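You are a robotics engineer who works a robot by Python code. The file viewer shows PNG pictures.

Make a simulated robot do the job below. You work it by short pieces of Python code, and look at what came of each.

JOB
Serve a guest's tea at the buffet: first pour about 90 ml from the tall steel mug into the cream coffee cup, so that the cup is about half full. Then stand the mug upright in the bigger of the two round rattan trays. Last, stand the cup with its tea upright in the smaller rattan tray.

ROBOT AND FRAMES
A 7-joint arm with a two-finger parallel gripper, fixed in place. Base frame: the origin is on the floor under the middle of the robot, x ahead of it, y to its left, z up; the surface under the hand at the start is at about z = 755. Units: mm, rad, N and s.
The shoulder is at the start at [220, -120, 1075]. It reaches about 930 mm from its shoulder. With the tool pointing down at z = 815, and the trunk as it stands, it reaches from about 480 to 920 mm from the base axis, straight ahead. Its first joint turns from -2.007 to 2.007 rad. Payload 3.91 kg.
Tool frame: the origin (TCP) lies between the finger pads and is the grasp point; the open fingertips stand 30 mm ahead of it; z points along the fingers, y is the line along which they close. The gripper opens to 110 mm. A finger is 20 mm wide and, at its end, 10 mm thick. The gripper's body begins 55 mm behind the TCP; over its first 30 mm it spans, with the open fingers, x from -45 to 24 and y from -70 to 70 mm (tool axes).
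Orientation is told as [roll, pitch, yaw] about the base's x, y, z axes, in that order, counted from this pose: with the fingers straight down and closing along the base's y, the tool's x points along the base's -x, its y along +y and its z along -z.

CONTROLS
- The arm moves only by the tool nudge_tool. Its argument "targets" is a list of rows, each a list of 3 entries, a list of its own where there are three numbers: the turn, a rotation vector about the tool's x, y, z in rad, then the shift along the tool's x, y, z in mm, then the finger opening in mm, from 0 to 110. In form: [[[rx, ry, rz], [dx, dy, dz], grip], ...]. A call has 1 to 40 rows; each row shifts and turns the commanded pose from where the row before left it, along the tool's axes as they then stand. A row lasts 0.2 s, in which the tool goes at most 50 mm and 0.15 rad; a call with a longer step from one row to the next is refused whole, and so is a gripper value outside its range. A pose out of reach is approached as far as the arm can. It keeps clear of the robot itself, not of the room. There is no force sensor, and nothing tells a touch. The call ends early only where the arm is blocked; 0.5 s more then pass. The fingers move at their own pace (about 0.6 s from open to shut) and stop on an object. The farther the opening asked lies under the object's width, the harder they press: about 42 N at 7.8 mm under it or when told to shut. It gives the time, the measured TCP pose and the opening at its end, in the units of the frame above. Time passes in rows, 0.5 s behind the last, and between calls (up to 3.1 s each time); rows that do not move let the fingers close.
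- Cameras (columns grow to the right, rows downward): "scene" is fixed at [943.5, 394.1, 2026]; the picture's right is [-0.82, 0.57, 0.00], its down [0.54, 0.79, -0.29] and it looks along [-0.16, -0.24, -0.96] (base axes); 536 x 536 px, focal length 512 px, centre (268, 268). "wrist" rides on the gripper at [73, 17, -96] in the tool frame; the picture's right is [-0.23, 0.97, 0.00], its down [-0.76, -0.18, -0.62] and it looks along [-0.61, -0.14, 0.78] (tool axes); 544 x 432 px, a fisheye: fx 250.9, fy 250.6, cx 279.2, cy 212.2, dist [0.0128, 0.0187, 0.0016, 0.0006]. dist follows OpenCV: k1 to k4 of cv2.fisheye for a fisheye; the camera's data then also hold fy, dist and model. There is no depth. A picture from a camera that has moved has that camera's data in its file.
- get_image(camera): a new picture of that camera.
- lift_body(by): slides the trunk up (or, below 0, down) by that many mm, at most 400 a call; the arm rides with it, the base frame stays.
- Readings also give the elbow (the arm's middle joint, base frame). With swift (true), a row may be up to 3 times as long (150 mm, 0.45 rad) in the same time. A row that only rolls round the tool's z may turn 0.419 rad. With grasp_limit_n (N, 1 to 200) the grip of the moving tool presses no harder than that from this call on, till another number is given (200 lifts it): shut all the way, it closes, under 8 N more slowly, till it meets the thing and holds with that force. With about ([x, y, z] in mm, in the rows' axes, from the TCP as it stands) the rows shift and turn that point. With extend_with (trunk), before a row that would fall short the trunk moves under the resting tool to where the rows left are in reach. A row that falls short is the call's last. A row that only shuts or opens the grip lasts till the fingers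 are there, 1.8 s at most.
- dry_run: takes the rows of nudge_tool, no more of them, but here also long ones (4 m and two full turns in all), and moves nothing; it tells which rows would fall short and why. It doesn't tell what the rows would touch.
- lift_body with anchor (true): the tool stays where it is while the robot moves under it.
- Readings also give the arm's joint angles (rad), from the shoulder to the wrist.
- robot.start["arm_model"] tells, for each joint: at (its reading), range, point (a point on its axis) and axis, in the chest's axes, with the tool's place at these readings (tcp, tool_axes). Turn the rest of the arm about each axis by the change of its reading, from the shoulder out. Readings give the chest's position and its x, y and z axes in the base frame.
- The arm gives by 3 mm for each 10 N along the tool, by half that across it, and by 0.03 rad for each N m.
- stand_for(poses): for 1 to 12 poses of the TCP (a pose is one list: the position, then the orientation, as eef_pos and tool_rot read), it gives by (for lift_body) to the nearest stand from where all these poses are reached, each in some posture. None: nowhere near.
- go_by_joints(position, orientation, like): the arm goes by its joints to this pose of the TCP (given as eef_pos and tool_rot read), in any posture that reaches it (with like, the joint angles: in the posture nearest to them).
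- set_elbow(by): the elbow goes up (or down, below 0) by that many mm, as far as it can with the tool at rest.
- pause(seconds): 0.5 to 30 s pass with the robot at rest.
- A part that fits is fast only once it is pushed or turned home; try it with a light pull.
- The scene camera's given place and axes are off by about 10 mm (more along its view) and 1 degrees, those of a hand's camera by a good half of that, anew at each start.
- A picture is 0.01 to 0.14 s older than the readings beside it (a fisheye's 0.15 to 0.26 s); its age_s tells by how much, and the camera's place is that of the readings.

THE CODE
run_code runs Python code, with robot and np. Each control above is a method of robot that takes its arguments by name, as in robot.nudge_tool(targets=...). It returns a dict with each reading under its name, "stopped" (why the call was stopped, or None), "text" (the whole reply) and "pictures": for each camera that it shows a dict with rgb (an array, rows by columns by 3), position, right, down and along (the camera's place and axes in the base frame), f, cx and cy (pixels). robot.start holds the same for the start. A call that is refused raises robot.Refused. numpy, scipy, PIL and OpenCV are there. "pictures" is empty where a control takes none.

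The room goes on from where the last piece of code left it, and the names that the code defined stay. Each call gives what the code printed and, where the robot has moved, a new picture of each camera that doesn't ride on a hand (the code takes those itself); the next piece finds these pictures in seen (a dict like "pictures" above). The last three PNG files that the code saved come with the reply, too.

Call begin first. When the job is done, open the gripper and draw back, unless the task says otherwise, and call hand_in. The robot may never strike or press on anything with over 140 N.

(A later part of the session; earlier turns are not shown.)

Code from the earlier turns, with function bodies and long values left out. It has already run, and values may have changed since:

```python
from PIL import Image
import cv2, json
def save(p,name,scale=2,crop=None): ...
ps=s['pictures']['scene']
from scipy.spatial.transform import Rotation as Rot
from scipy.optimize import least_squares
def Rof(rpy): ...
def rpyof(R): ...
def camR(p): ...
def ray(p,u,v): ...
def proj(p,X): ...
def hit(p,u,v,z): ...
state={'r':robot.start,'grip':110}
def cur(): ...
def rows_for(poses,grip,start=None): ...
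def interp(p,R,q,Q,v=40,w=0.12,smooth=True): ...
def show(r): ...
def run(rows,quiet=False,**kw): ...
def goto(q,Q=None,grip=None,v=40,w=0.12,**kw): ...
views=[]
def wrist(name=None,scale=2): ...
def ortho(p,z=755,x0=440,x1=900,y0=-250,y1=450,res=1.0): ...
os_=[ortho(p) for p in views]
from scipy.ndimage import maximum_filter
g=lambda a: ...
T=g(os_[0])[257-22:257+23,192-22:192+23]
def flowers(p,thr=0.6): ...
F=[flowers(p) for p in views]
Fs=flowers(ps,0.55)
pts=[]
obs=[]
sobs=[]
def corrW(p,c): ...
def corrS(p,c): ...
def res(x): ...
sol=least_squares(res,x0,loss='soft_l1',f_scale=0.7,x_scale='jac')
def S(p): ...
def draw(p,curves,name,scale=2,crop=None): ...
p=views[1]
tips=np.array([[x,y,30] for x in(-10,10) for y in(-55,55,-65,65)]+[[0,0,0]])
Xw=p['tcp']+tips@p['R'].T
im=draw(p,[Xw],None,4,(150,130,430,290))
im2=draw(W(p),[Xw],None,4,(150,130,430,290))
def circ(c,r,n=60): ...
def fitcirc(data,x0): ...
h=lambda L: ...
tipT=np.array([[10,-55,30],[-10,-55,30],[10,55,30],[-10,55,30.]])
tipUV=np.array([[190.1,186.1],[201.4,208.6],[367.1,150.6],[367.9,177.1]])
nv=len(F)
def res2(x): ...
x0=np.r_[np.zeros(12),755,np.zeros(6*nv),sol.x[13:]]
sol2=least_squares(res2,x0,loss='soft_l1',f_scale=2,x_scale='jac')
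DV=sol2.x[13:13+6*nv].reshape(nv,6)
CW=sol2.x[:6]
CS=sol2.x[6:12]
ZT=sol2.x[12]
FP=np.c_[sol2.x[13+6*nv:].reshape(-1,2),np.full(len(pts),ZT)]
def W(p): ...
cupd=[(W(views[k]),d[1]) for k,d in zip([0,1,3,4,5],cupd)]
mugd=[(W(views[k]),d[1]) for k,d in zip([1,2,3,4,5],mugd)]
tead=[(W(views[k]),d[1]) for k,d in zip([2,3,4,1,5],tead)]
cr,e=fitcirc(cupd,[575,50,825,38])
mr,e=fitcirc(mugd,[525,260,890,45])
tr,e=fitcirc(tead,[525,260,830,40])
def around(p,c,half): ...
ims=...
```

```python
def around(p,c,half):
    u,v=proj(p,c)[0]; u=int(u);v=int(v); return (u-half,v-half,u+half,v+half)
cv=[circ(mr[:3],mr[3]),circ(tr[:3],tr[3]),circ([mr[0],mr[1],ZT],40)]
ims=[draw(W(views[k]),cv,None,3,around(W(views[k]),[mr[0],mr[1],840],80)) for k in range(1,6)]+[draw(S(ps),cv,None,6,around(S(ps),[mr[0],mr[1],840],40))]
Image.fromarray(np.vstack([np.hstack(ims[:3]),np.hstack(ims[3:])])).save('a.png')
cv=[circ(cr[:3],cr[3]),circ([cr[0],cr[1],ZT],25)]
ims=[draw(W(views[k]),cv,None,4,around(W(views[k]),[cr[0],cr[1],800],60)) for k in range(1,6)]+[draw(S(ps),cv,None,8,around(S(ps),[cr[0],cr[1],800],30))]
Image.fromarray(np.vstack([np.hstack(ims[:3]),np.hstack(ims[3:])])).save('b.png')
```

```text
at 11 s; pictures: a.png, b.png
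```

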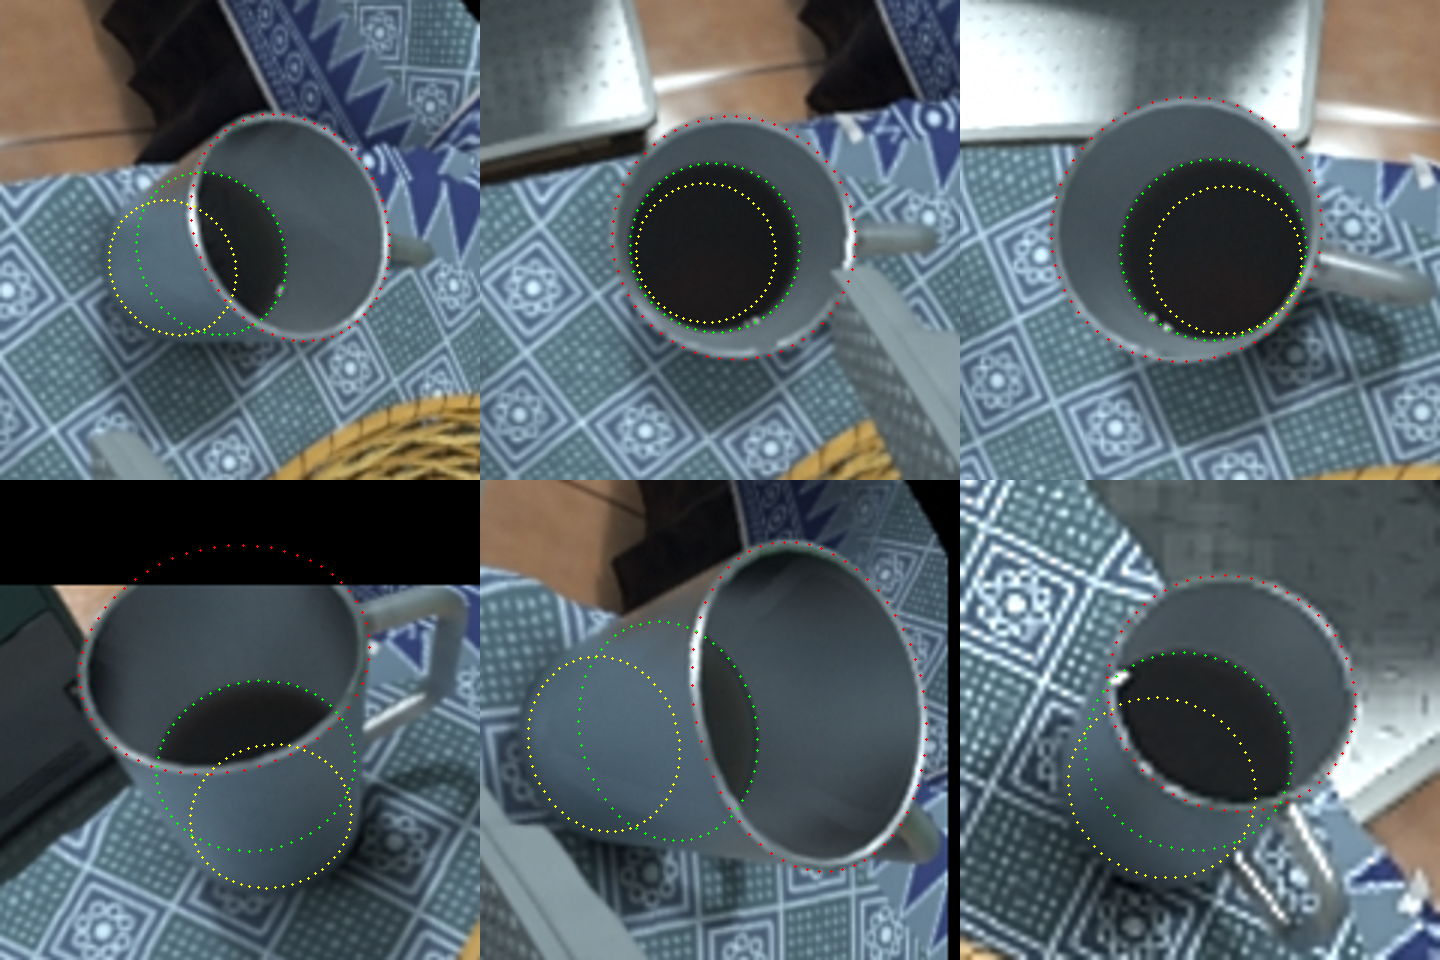

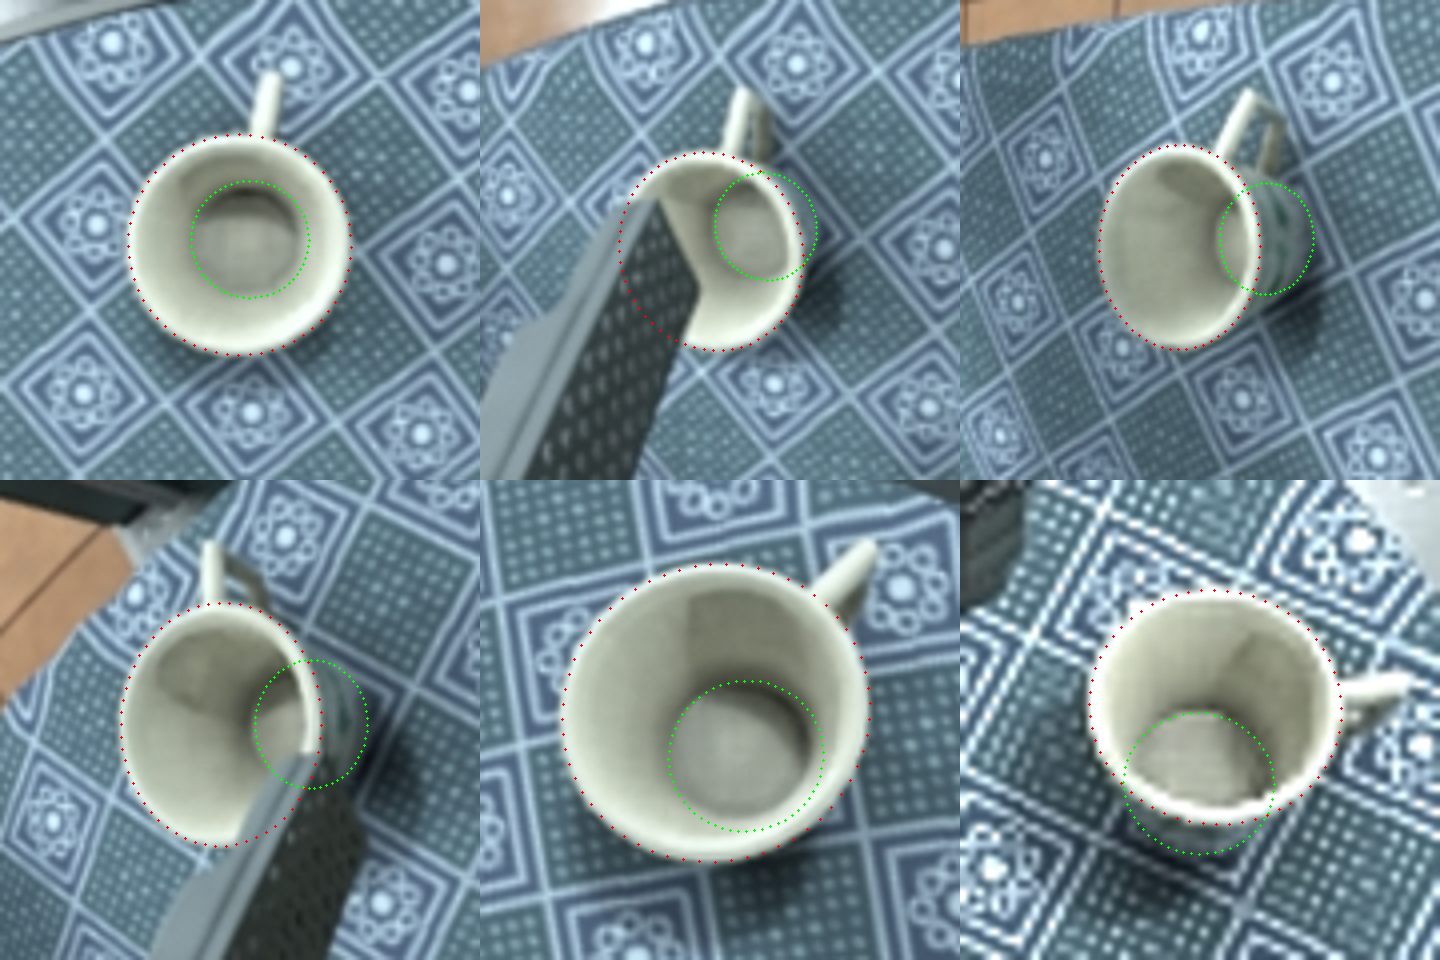

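```python
goto([700,80,1080],[0,0,0],quiet=True)
goto([820,-40,1050],[0,-0.1,0]); wrist('a.png')
goto([760,260,1080],[0,-0.1,0.6]); wrist('b.png')
goto([800,120,1000],[0,-0.25,-0.5]); wrist('c.png')
```

```text
t 15.6 pos [821.8, -40.5, 1047.8] rot [0.002, -0.093, -0.001] gap 110.0 J [-0.188, 0.651, -0.086, 1.339, 0.047, 1.058, 0.103] elb [477.2, -71.7, 1356.0] chestz 1074.5 stop None
t 18.4 pos [759.2, 261.5, 1079.9] rot [-0.001, -0.101, 0.598] gap 110.0 J [-0.576, 0.796, 0.086, 0.979, -0.07, 1.267, 0.052] elb [470.6, 45.4, 1312.5] chestz 1074.5 stop None
t 21.7 pos [798.5, 119.6, 1001.0] rot [-0.004, -0.256, -0.492] gap 110.0 J [-0.625, 0.74, -0.272, 1.365, -0.03, 0.902, 0.946] elb [458.0, 35.7, 1334.7] chestz 1074.5 stop None
at 22 s; pictures: scene, a.png, b.png, c.png
```

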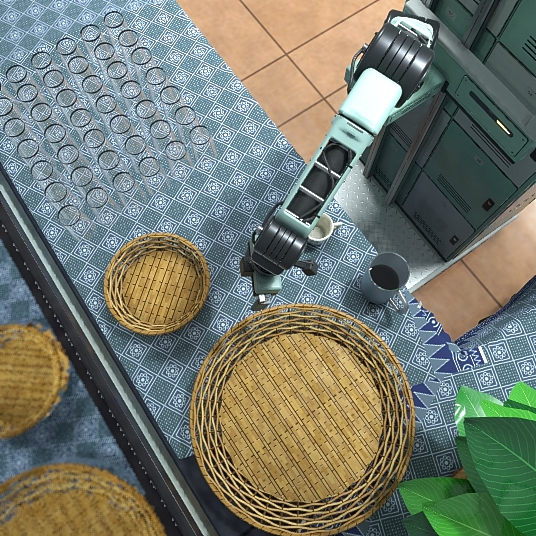

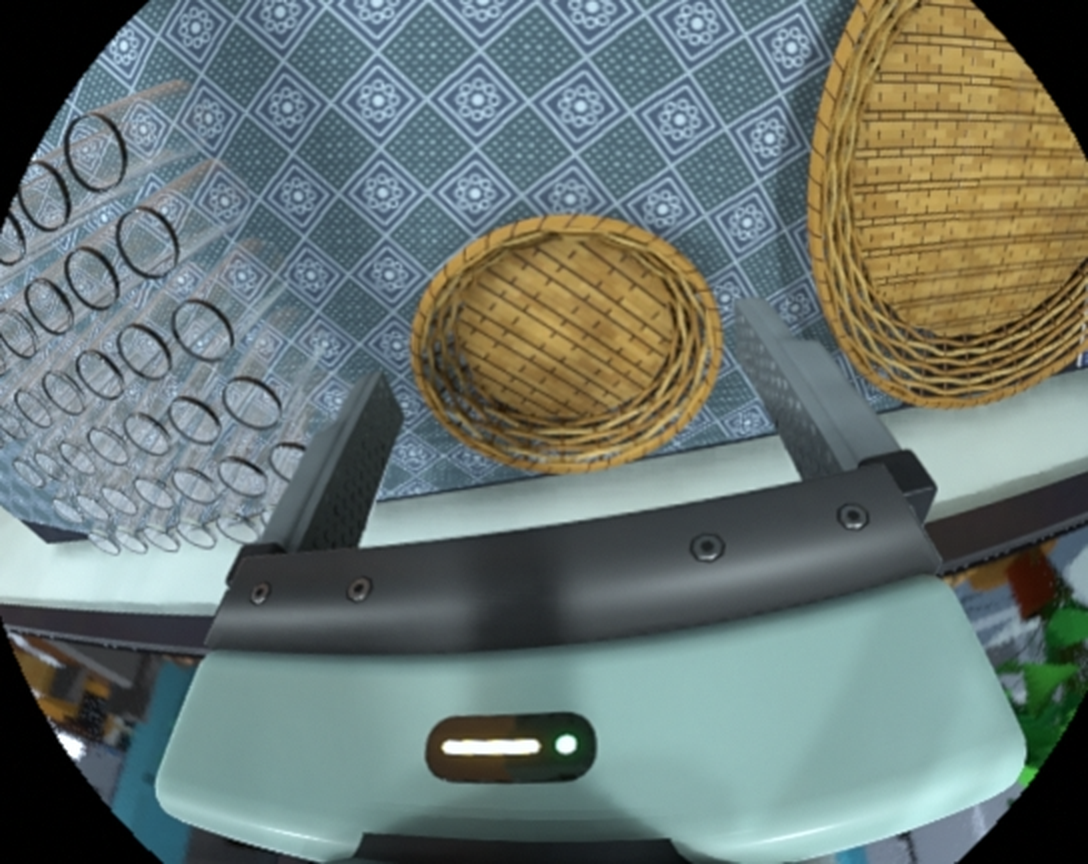

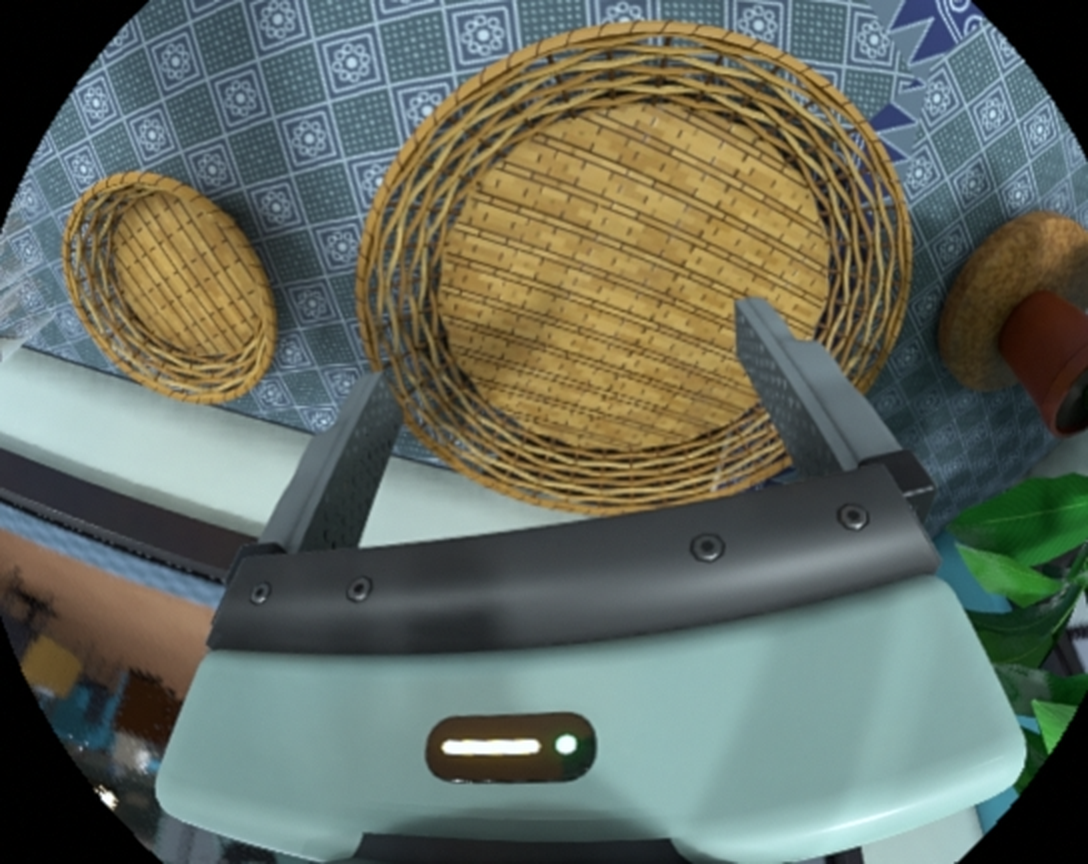

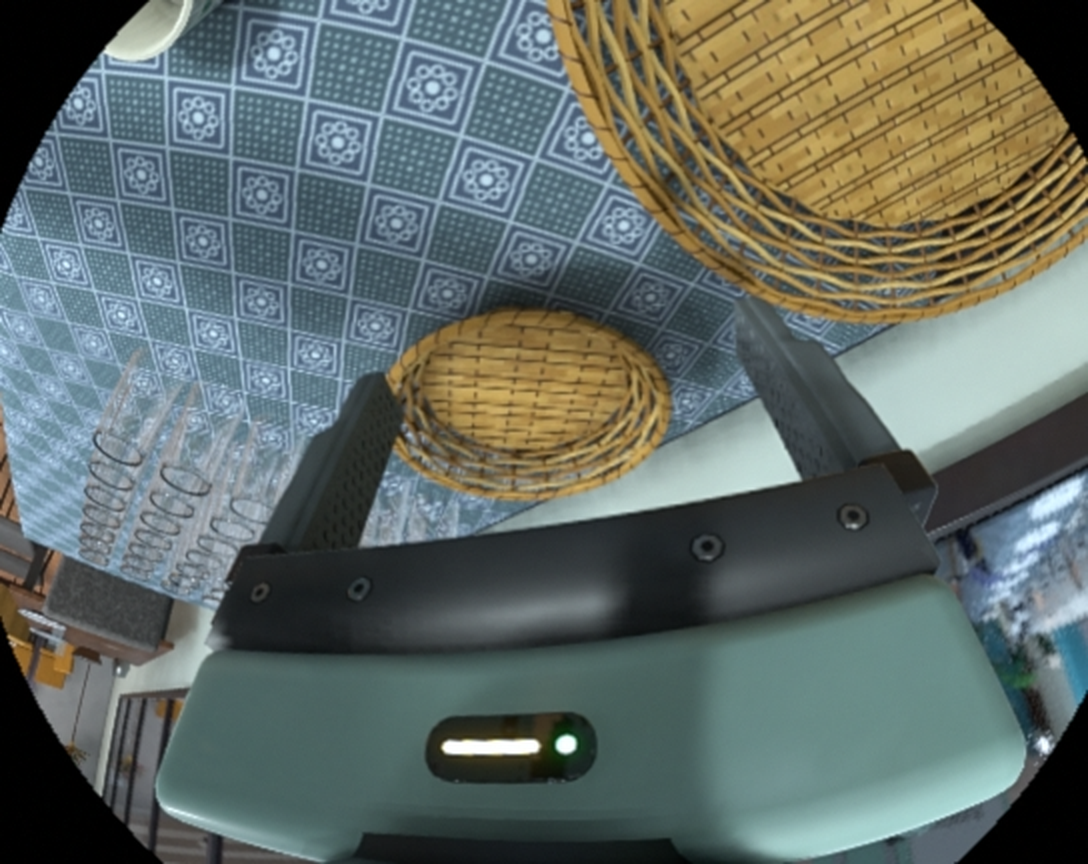

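```python
A,B,C=[W(v) for v in views[6:9]]; SS=S(ps)
st,e=fitcirc([(A,h([(411,345),(723,335),(570,214),(565,474)])),(B,h([(62,250),(135,172),(278,320),(205,404)])),(C,h([(530,308),(672,405),(530,500)])),(SS,h([(208,570),(420,566),(320,465),(310,671)]))],[980,-50,810,125]); print(st,e.std())
bt,e=fitcirc([(A,h([(807,200),(960,408)])),(B,h([(357,285),(660,21),(913,260),(600,516)])),(C,h([(547,10),(870,324)])),(SS,h([(381,835),(831,850),(605,607)])),(W(views[3]),h([(660,336)])),(W(views[4]),h([(636,440),(910,91)]))],[876,410,820,260]); print(bt,e.std())
sf,e=fitcirc([(A,h([(458,335),(675,335),(565,420)])),(SS,h([(243,580),(400,570),(320,648)]))],[980,-50,760,90]); print(sf,e.std())
bf,e=fitcirc([(B,h([(440,285),(650,103),(830,270),(620,449)])),(C,h([(890,226)])),(SS,h([(440,835),(765,835),(605,667),(600,1002)]))],[876,410,760,190]); print(bf,e.std())
def ncc_z(vs,c,half,zs):
    out=[]
    for z in zs:
        o=[g(ortho(v,z,c[0]-half,c[0]+half,c[1]-half,c[1]+half)) for v in vs]
        o=[cv2.GaussianBlur(a,(0,0),1.2)-cv2.GaussianBlur(a,(0,0),6) for a in o]
        out.append([np.corrcoef(o[i].ravel(),o[j].ravel())[0,1] for i in range(len(o)) for j in range(i)])
    out=np.array(out); return zs[out.argmax(0)],out.max(0).round(2)
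zs=np.arange(735,785,0.5)
print('small',ncc_z([A,B,C,SS],(int(st[0])+10,int(st[1])),50,zs))
print('big',ncc_z([A,B,C,SS],(860,330),50,zs))
print('cloth',ncc_z([A,B,C,SS],(800,80),50,zs))
print('cloth',ncc_z([A,B,C,SS],(930,115),30,zs))
```

```text
[983.412  -60.2514 804.0408 132.7692] 2.0984202263824514
[871.04   400.6394 808.2286 259.2978] 2.261692132755165
[980.6582 -61.0909 764.1395  99.3154] 1.394199047435757
[869.3912 399.4914 763.0485 191.8701] 1.3332112083537517
small (array([751.5, 757.5, 781. , 763.5, 757. , 760.5]), array([0.98, 0.89, 0.75, 0.66, 0.72, 0.8 ]))
big (array([751. , 756.5, 741.5, 763.5, 762. , 763. ]), array([0.93, 0.36, 0.42, 0.58, 0.9 , 0.29]))
cloth (array([744. , 750. , 784.5, 740. , 740.5, 758. ]), array([0.98, 0.98, 0.23, 0.4 , 0.13, 0.8 ]))
cloth (array([744.5, 750. , 736.5, 741. , 753.5, 754. ]), array([0.74, 0.79, 0.28, 0.3 , 0.3 , 0.57]))
at 22 s; pictures: none, as the robot has not moved
```

```python
goto([650,-40,980],[0,0,0.6],quiet=True)
goto([590,-50,880],[0,-0.15,1.45]); wrist('a.png')
goto([585,-55,815],[0,-0.15,1.45],v=25); p=wrist('b.png')
draw(W(p),[circ(cr[:3],cr[3]),circ([cr[0],cr[1],ZT],25),circ(mr[:3],mr[3]),circ([mr[0],mr[1],ZT],40)],'c.png',6,around(W(p),[cr[0],cr[1],800],90));
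```

```text
t 27.6 pos [589.4, -49.6, 878.6] rot [0.002, -0.15, 1.448] gap 110.0 J [0.218, 0.546, 0.386, 2.292, -0.176, 0.305, -1.169] elb [447.0, -156.7, 1381.0] chestz 1074.6 stop None
t 28.8 pos [586.4, -53.3, 815.2] rot [0.004, -0.15, 1.447] gap 110.0 J [0.138, 0.71, 0.274, 2.29, -0.236, 0.138, -1.145] elb [496.2, -147.9, 1341.5] chestz 1074.6 stop None
at 29 s; pictures: scene, a.png, b.png, c.png
```

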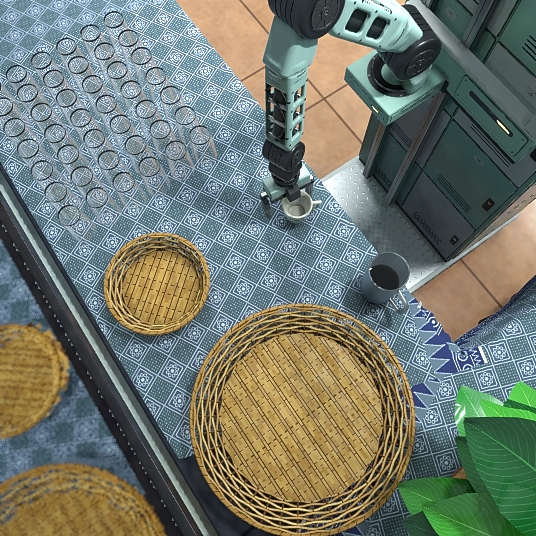

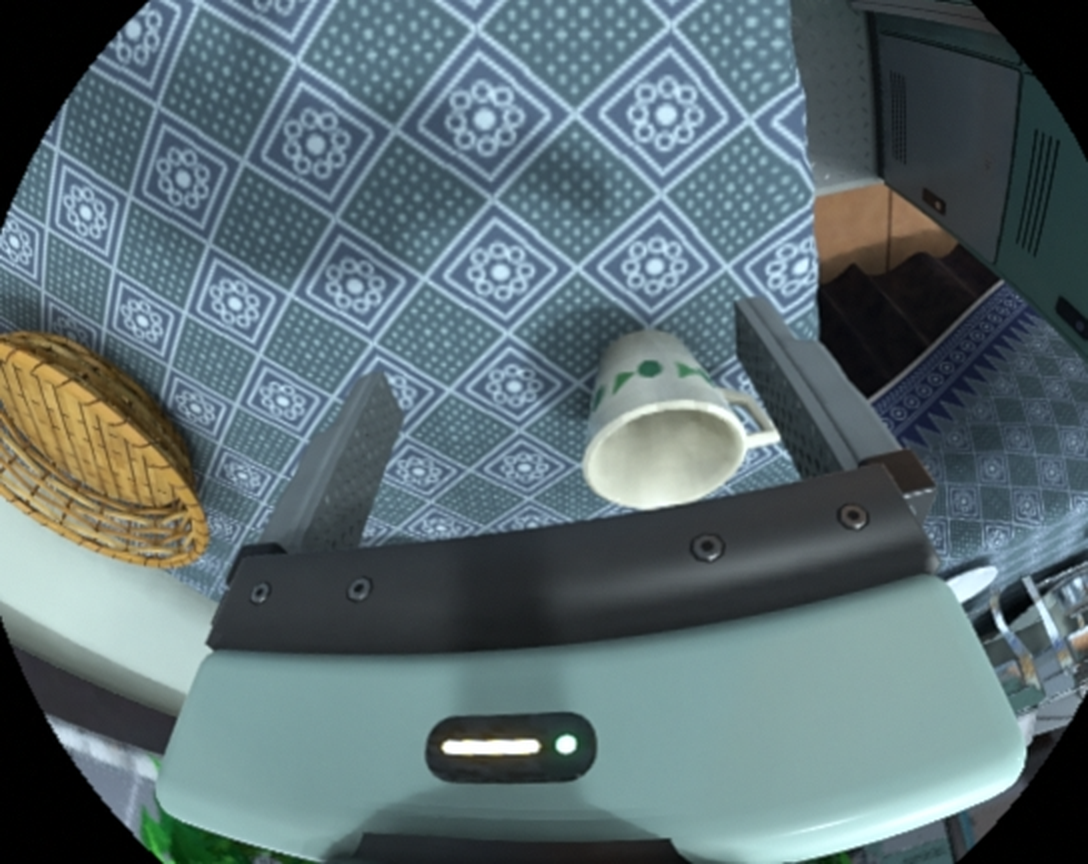

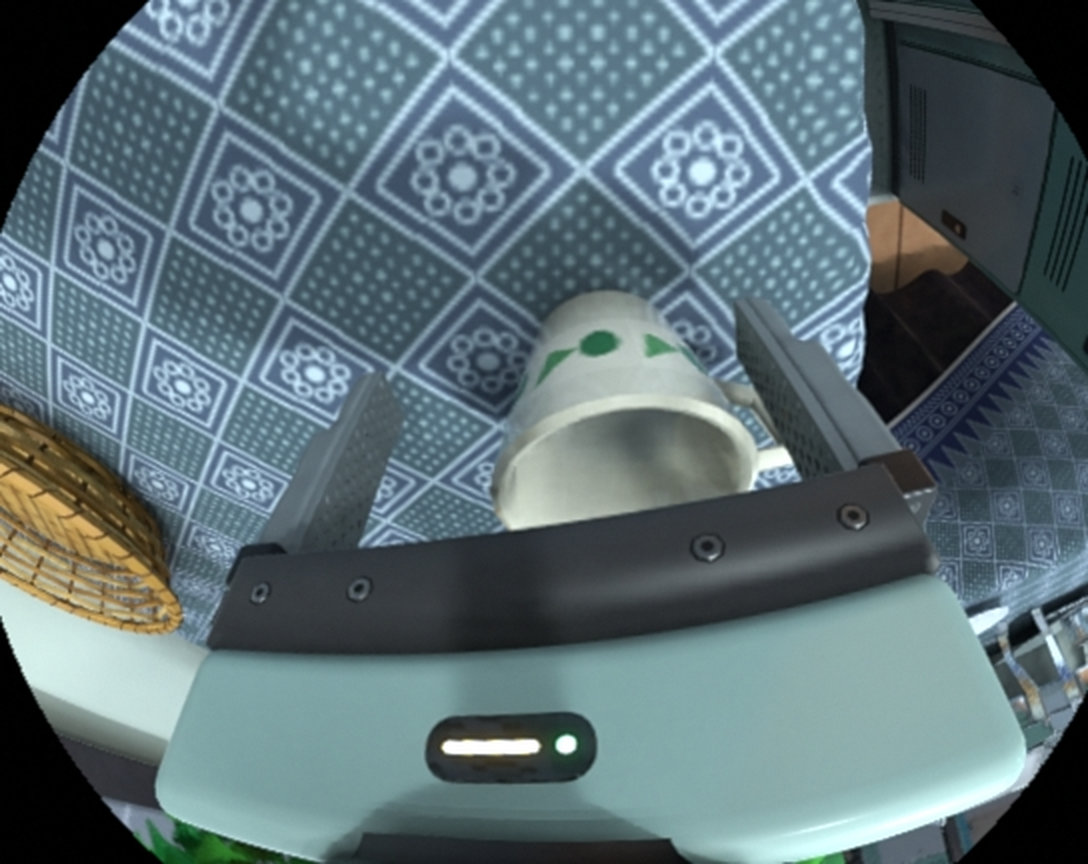

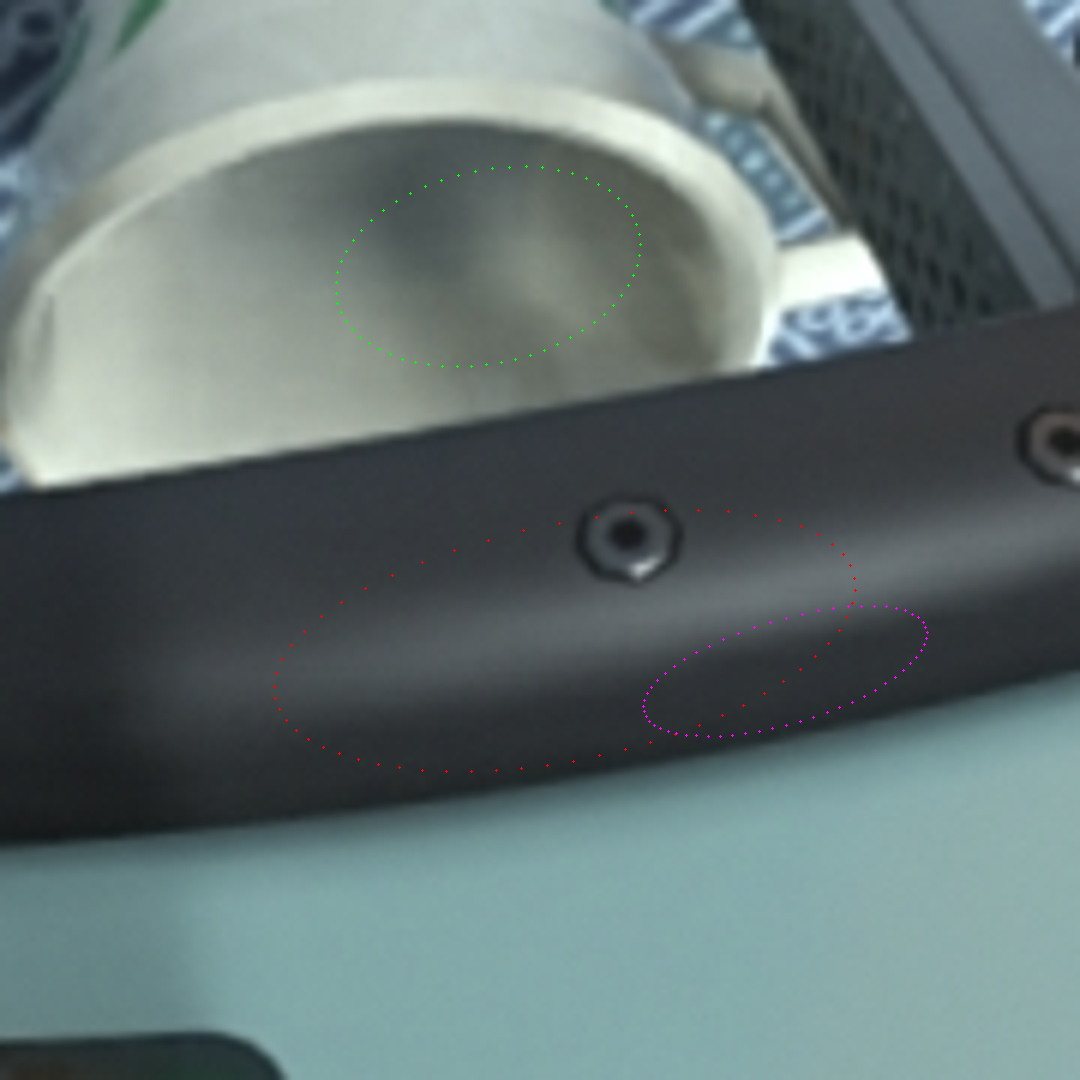

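```python
pS=seen['scene']; save(pS,'a.png',8,(245,150,365,270))
A9,A10=W(views[9]),W(views[10])
d9=(A9,h([(583,465),(748,435),(665,399),(650,508)])); d10=(A10,h([(492,490),(758,455),(640,394)])); dS=(S(pS),[(282,207),(314,207),(298,222.5)])
def fitfix(data,z=None,r=None,x0=(570,0)):
    def f(x):
        zz=z if z is not None else x[2]
        return np.array([np.hypot(*(hit(p,u,v,zz)[:2]-x[:2]))-r for p,uvs in data for u,v in uvs])
    s=least_squares(f,list(x0)+([820] if z is None else [])); return s.x,s.fun
for d in (d9,d10,dS): print(fitfix([d],cr[2],cr[3]),fitfix([d],None,cr[3]))
print(fitcirc([d9,d10,dS],[570,0,820,40]))
ims=[draw(v,[FP,circ(cr[:3],cr[3])],None,1.5) for v in (A9,A10)]
Image.fromarray(np.vstack(ims)).save('b.png')
print(state['r']['text'])
```

```text
(array([570.1399,  52.8254]), array([0.0643, 0.1836, 0.4134, 0.4765])) (array([ 561.4867, -175.5842,  965.7604]), array([-0., -0., -0., -0.]))
(array([577.052 , -21.1634]), array([-1.018 , -1.0932,  0.623 ])) (array([577.4131, -18.375 , 814.8216]), array([0., 0., 0.]))
(array([581.2056, -15.8102]), array([1.2568, 1.2588, 0.1691])) (array([591.0098,  -4.8235, 853.8225]), array([ 0.,  0., -0.]))
(array([582.0105, -27.4718, 847.6974,  50.8206]), array([-13.0987,  10.2426, -29.3511,  21.7431,  -2.1346,   1.8922,  12.7423, -11.6229,  -0.9279,  10.515 ]))
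time: 28.8
eef_pos: [586.4, -53.3, 815.2]
tool_rot: [0.004, -0.15, 1.447]
finger_gap: 110.0
joint angles: [0.138, 0.71, 0.274, 2.29, -0.236, 0.138, -1.145]
elbow: [496.2, -147.9, 1341.5]
joints allow a turn about the tool's z of: [5.585, -2.793]
trunk travel left (down, up): [-650.0, 340.0]
chest position: [220.9, -0.2, 1074.6]
chest axes: [[1.0, 0.0, -0.001], [0.0, 1.0, 0.0005], [0.001, -0.0005, 1.0]]
at 29 s; pictures: a.png, b.png
```

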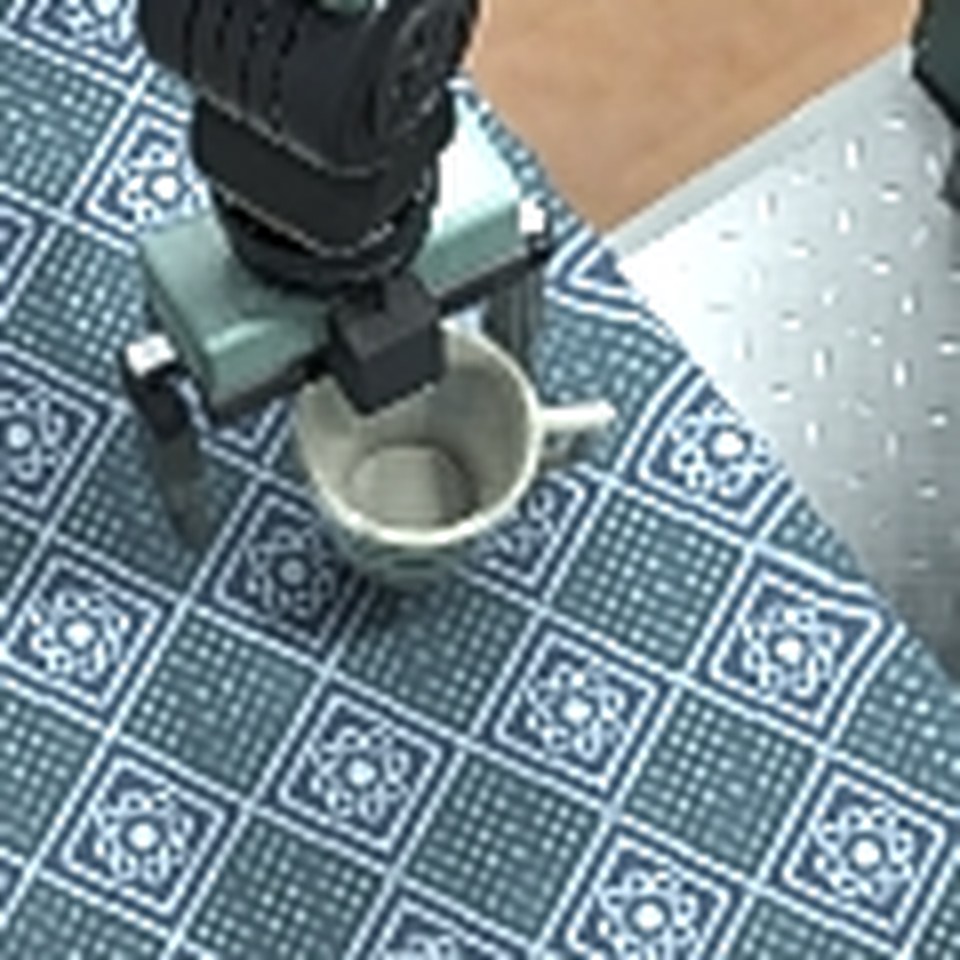

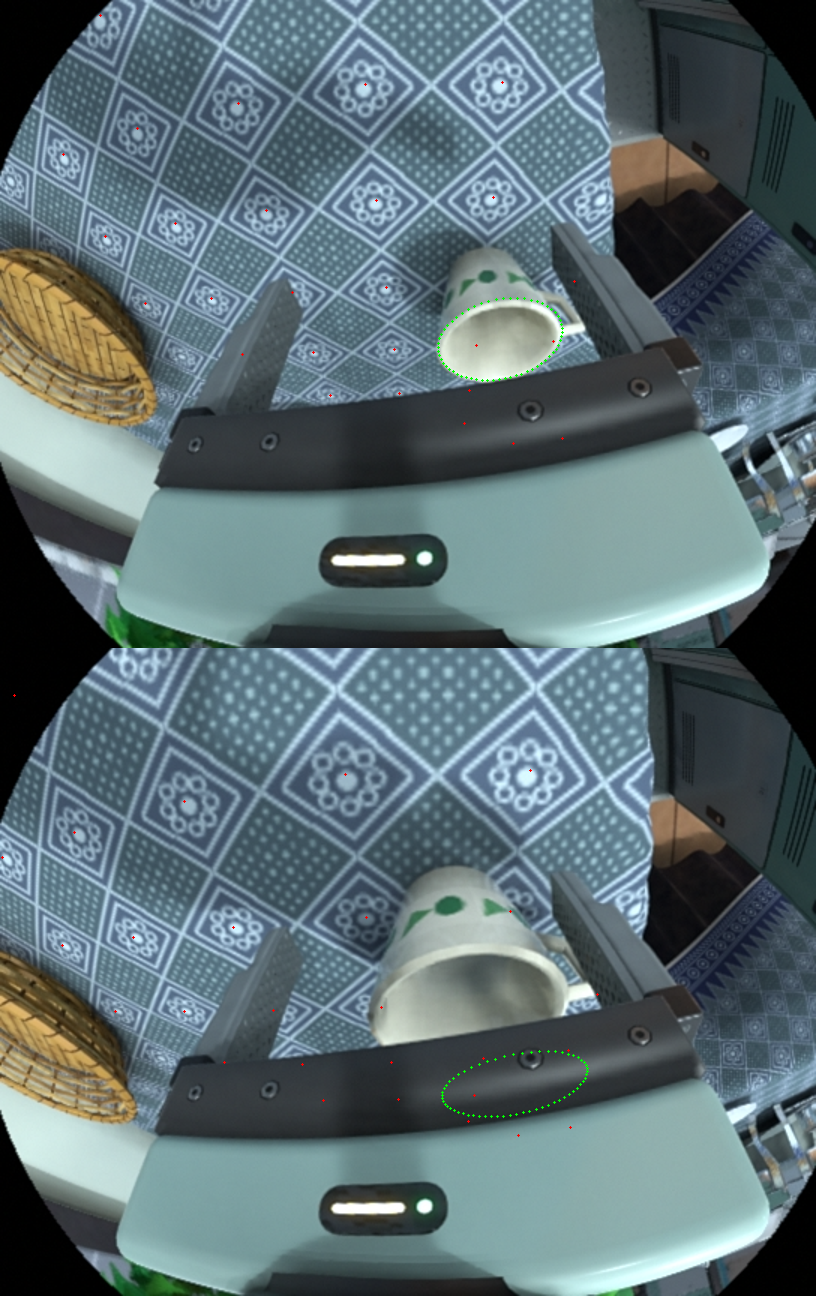

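```python
r=robot.pause(seconds=1.0); state['r']=r
p=wrist('a.png',1.5)
d=np.abs(p['rgb'].astype(int)-views[10]['rgb']).mean(); print('diff',d)
q,R=cur()
goto(q+[0,0,90],R,v=25); wrist('b.png',1.5)
goto([585,-110,900],[0,-0.1,1.45],v=25); wrist('c.png',2)
```

```text
diff 15.155654275599128
t 31.4 pos [584.7, -55.3, 904.5] rot [0.002, -0.15, 1.447] gap 110.0 J [0.265, 0.471, 0.421, 2.306, -0.12, 0.37, -1.225] elb [423.8, -158.9, 1399.8] chestz 1074.4 stop None
t 32.7 pos [586.0, -110.5, 900.3] rot [-0.002, -0.101, 1.451] gap 110.0 J [0.351, 0.471, 0.375, 2.307, -0.18, 0.382, -1.299] elb [418.4, -178.9, 1399.0] chestz 1074.4 stop None
at 33 s; pictures: scene, a.png, b.png, c.png
```

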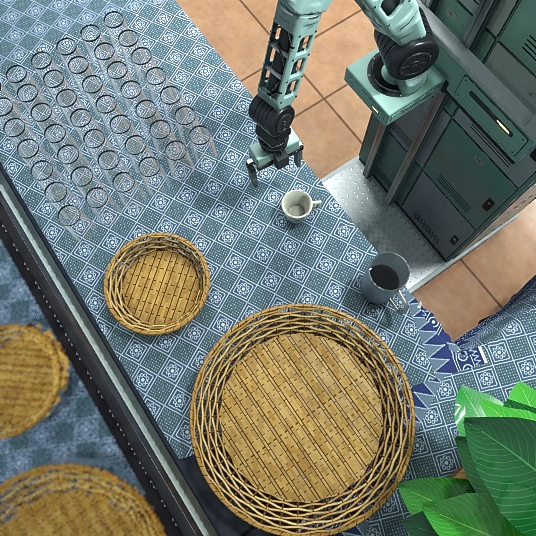

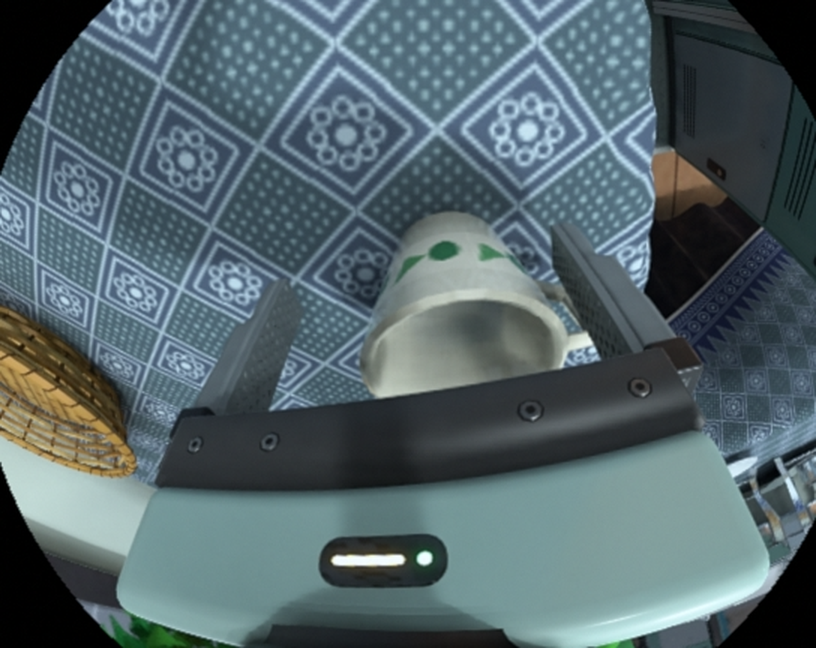

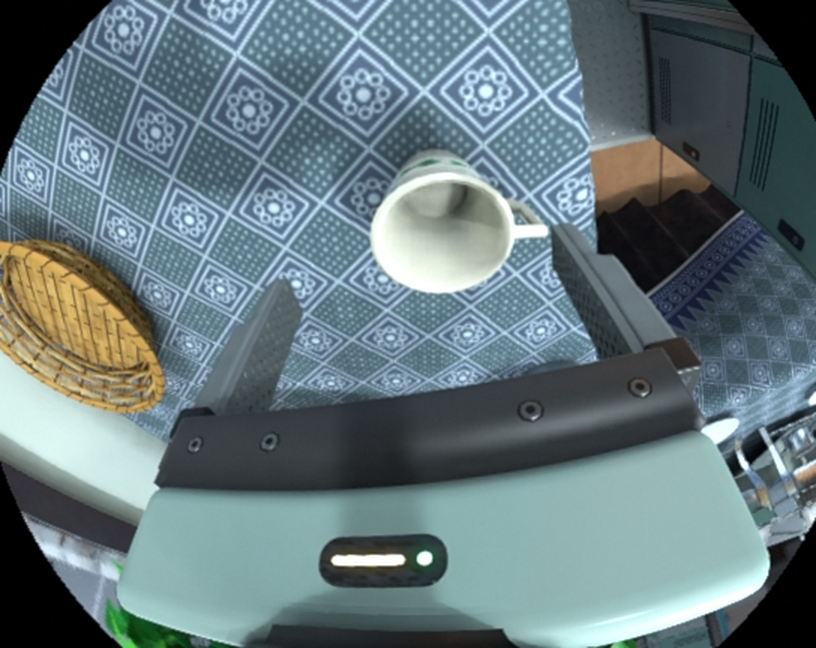

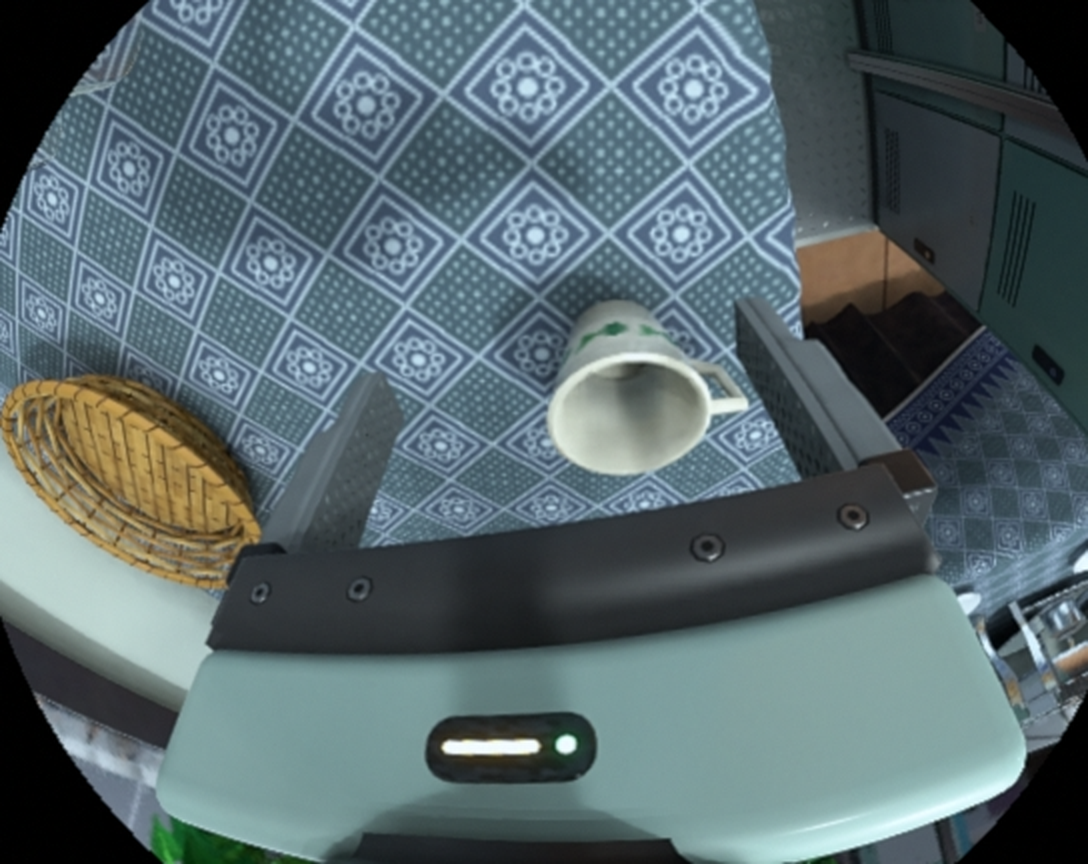

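```python
def flowersW(q,thr=0.62):
    o=g(ortho(q,ZT)); m=cv2.matchTemplate(o,T,cv2.TM_CCOEFF_NORMED)
    ii,jj=np.where((m==maximum_filter(m,31))&(m>thr)); out=[]
    for i,j in zip(ii,jj):
        if 0<i<m.shape[0]-1 and 0<j<m.shape[1]-1:
            di=0.5*(m[i-1,j]-m[i+1,j])/(m[i-1,j]-2*m[i,j]+m[i+1,j]); dj=0.5*(m[i,j-1]-m[i,j+1])/(m[i,j-1]-2*m[i,j]+m[i,j+1])
            out.append([440+i+22+di,-250+j+22+dj,ZT])
    return np.array(out)
def localize(p,verbose=True):
    p.pop('dv',None); q=W(p); f=flowersW(q); P=[];U=[]
    for X in f:
        d=np.linalg.norm(FP-X,axis=1)
        if d.min()<14: P.append(FP[d.argmin()]); U.append(proj(q,X)[0])
    if len(P)<3: print('few flowers',len(P)); return q
    P=np.array(P);U=np.array(U)
    s=least_squares(lambda dv: np.r_[(proj(corrW(p,CW+dv),P)-U).ravel()/0.4,dv[:3]/1.5,dv[3:]/0.005],np.zeros(6),loss='soft_l1',f_scale=2,x_scale='jac')
    p['dv']=s.x
    if verbose: print(len(P),s.x,np.median(abs(s.fun[:-6]))*0.4)
    return W(p)
L=[localize(views[k]) for k in (9,11,12,13)]
h15=lambda L: [((u-0.25)/1.5,(v-0.25)/1.5) for u,v in L]
data=[(L[1],h15([(360,370),(567,340),(470,290)])),(L[2],h15([(371,235),(515,228),(443,173),(440,293)])),(L[3],h([(547,420),(713,405),(632,352),(620,474)]))]
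cr2,e=fitcirc(data,[578,-20,820,40]); print(cr2,e.std())
def prof(c,pr): return [circ([c[0],c[1],z],r,90) for z,r in pr]
pr=[(cr2[2],cr2[3]),(ZT,26),(ZT+20,31),(ZT+45,36),(cr2[2],36)]
ims=[draw(v,prof(cr2,pr),None,5,around(v,[cr2[0],cr2[1],795],75)) for v in L[1:]]+[draw(L[0],prof(cr,pr),None,5,around(L[0],[cr[0],cr[1],795],75))]
Image.fromarray(np.vstack([np.hstack(ims[:2]),np.hstack(ims[2:])])).save('a.png')
```

```text
15 [ 2.7244  1.6875 -0.519  -0.0008 -0.0017  0.0047] 0.07213044388204537
9 [ 3.5387  1.1261 -0.695   0.      0.0012 -0.0022] 0.08879397136882972
17 [ 2.9304  1.4792  0.2992 -0.0039  0.0012 -0.0012] 0.049870735623684936
16 [ 3.199   1.2312  0.0297 -0.0024  0.     -0.0024] 0.06531774166734294
[576.4889 -27.7486 817.7812  40.0042] 0.33849889943897893
at 33 s; pictures: a.png
```

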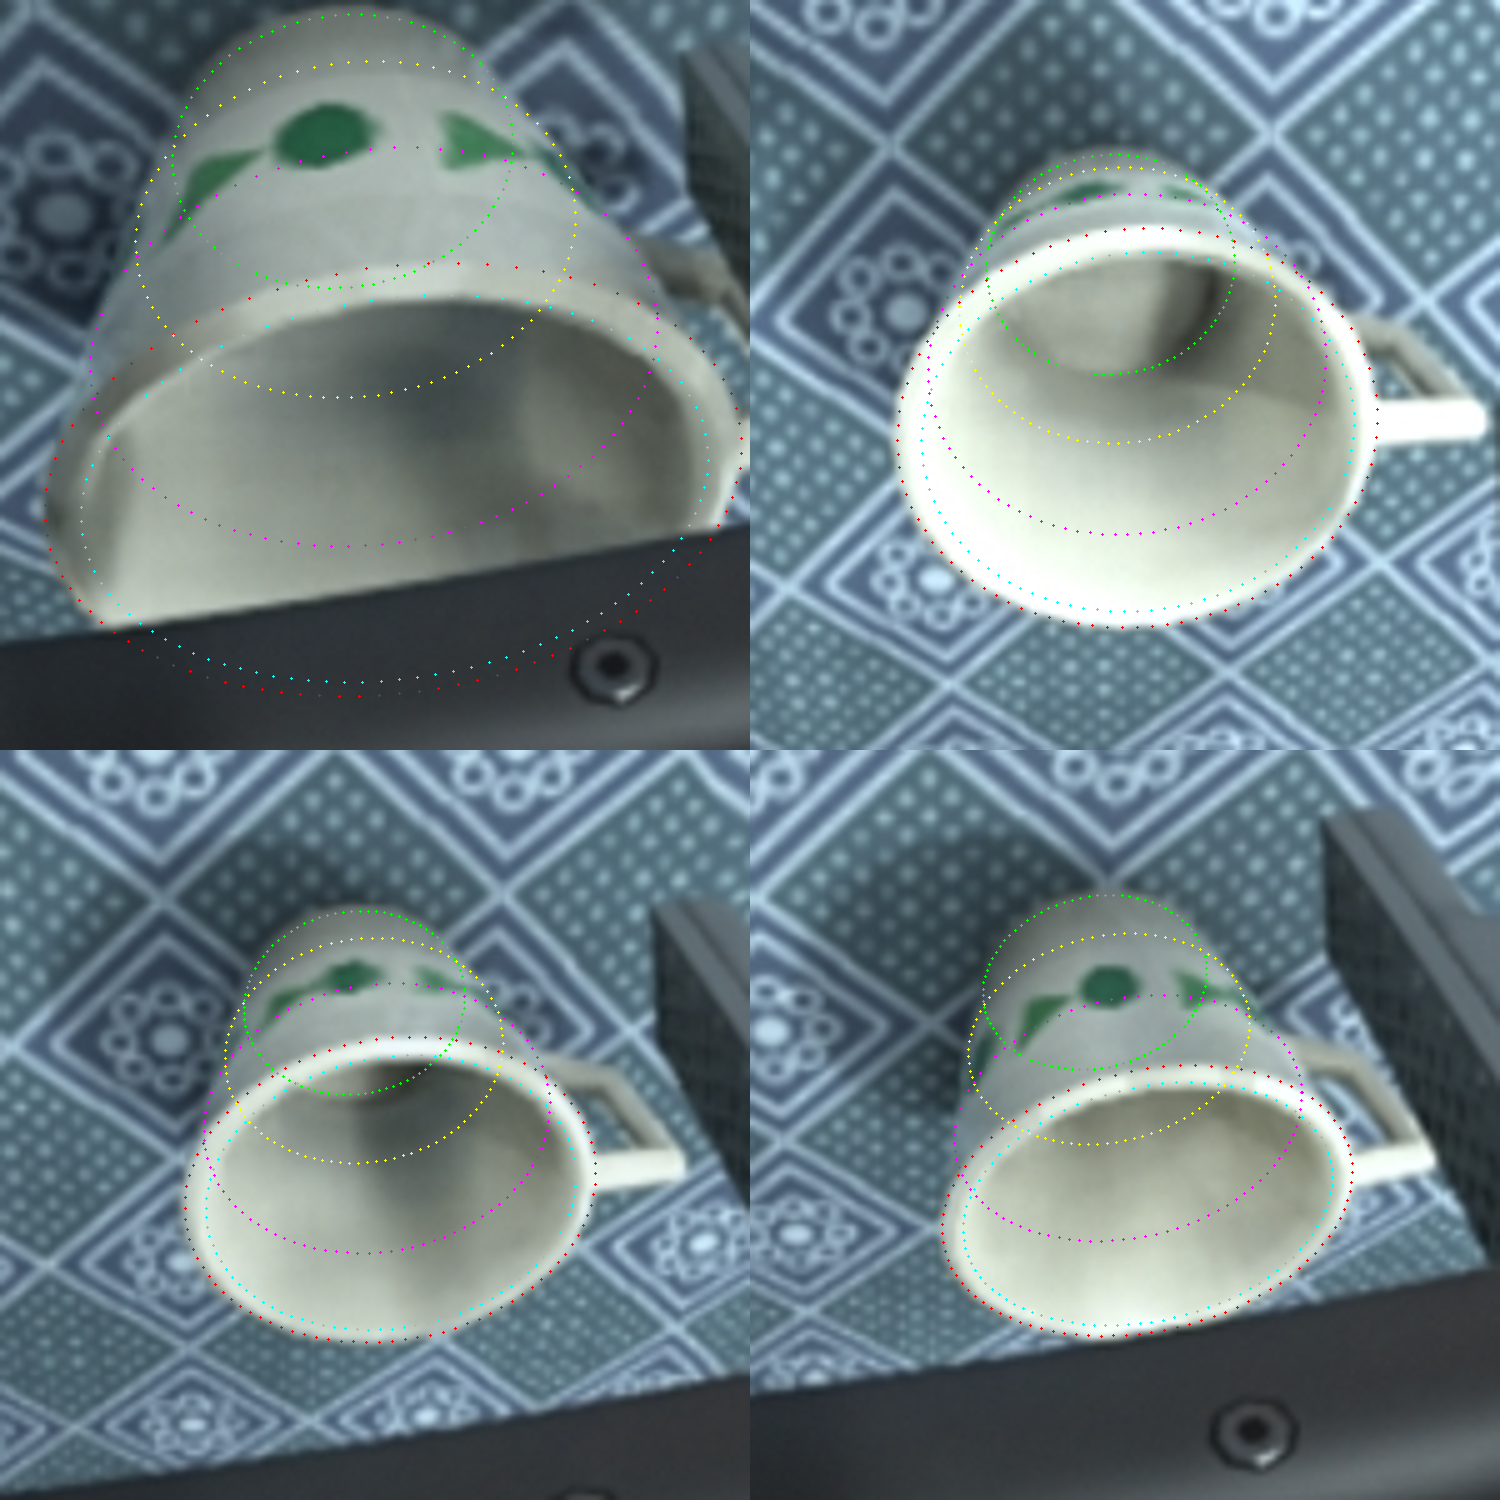

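```python
vk=[0,1,2,3,4,5,6,7,8,9,11,12,13]
obs2=[]
for n,k in enumerate(vk):
    q=localize(views[k],False)
    for X in flowersW(q):
        d=np.linalg.norm(FP-X,axis=1)
        if d.min()<5: obs2.append((n,int(d.argmin()),proj(q,X)[0]))
nv=len(vk); grp=[([a[1] for a in obs2 if a[0]==n],np.array([a[2] for a in obs2 if a[0]==n])) for n in range(nv)]
print([len(a[0]) for a in grp])
def res3(x):
    cw=x[:6]; cs=x[6:12]; z=x[12]; dv=x[13:13+6*nv].reshape(nv,6); P=np.c_[x[13+6*nv:].reshape(-1,2),np.full(len(FP),z)]
    r=[]
    for n,k in enumerate(vk):
        if len(grp[n][0]): r.append((proj(corrW(views[k],cw+dv[n]),P[grp[n][0]])-grp[n][1]).ravel()/0.25)
    r.append((proj(corrS(ps,cs),P[[a[0] for a in sobs]])-np.array([a[1] for a in sobs])).ravel()/0.3)
    p=views[1]; r.append((proj(corrW(p,cw),p['tcp']+tipT@p['R'].T)-tipUV).ravel()/1.0)
    r+= [cw[:3]/4,cw[3:]/0.008,cs[:3]/12,cs[3:]/0.02,[(z-755)/4],(dv[:,:3]/0.8).ravel(),(dv[:,3:]/0.003).ravel()]
    return np.concatenate(r)
sol3=least_squares(res3,np.r_[CW,CS,ZT,np.zeros(6*nv),FP[:,:2].ravel()],loss='soft_l1',f_scale=2,x_scale='jac')
print(sol3.x[:13]); DV=sol3.x[13:13+6*nv].reshape(nv,6); print(DV)
CW=sol3.x[:6]; CS=sol3.x[6:12]; ZT=sol3.x[12]
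FPn=np.c_[sol3.x[13+6*nv:].reshape(-1,2),np.full(len(FP),ZT)]; print((FPn-FP).mean(0)); FP=FPn
for n,k in enumerate(vk): views[k]['dv']=DV[n]
mugd=[(W(views[k]),d[1]) for k,d in zip([1,2,3,4,5],mugd)]
tead=[(W(views[k]),d[1]) for k,d in zip([2,3,4,1,5],tead)]
data=[(W(views[k]),d[1]) for k,d in zip([11,12,13],data)]
cr2,e=fitcirc(data,[575,-30,825,38]); print(cr2,e.std())
mr,e=fitcirc(mugd,[525,260,890,45]); print(mr,e.std())
tr,e=fitcirc(tead,[525,260,830,40]); print(tr,e.std())
def tri(L):
    A_=np.zeros((3,3));b=np.zeros(3)
    for p,uv in L:
        d=ray(p,*uv); M=np.eye(3)-np.outer(d,d); A_+=M;b+=M@p['position']
    return np.linalg.solve(A_,b)
ht=tri([(W(views[k]),h([uv])[0]) for k,uv in [(1,(960,178)),(2,(802,279)),(3,(672,218)),(4,(686,8))]]); print('mug handle',ht,np.degrees(np.arctan2(ht[1]-mr[1],ht[0]-mr[0])))
```

```text
[27, 18, 13, 23, 12, 20, 9, 9, 17, 15, 9, 17, 16]
[  3.9899   1.0396  -5.0563  -0.0043   0.0087  -0.0077  -5.2866  -8.8094   4.1027  -0.0124  -0.0036  -0.0044 752.1693]
[[-0.3863  0.0131  0.2617  0.0001 -0.0004 -0.0019]
 [-1.361  -0.3206  0.7577  0.0007 -0.0016 -0.0015]
 [-1.4149 -0.5037  0.1267  0.0003 -0.006  -0.0013]
 [-0.1576  0.8816 -0.4513 -0.001   0.0007 -0.003 ]
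 [-0.5134 -0.5813 -0.2417  0.0006 -0.001  -0.0016]
 [-0.2728  0.7115 -1.2395 -0.0008 -0.0003  0.0089]
 [ 0.4988  0.4074 -1.0033 -0.0024  0.0031  0.0011]
 [ 0.3418 -0.236  -0.2006  0.0013  0.0022  0.0011]
 [ 1.0372  0.2932 -0.8763  0.0003  0.0021  0.0001]
 [ 0.0282  0.5817 -0.131   0.0005 -0.0026  0.0046]
 [ 0.7012 -0.0279 -0.5842  0.0008  0.0004 -0.0023]
 [ 0.1808  0.3838  0.7778 -0.0025  0.0006 -0.0012]
 [ 0.283   0.1236  0.4768 -0.0009 -0.0005 -0.0023]]
[0.6552 1.3679 2.379 ]
[577.3212 -26.6642 820.2131  39.8536] 0.331978828864425
[523.3805 257.8889 892.9121  47.5732] 0.8584144042226937
[523.136  257.961  809.1704  42.2669] 0.32962852164879564
mug handle [534.7753 348.8367 867.2796] 82.85863584479083
at 33 s; pictures: none, as the robot has not moved
```

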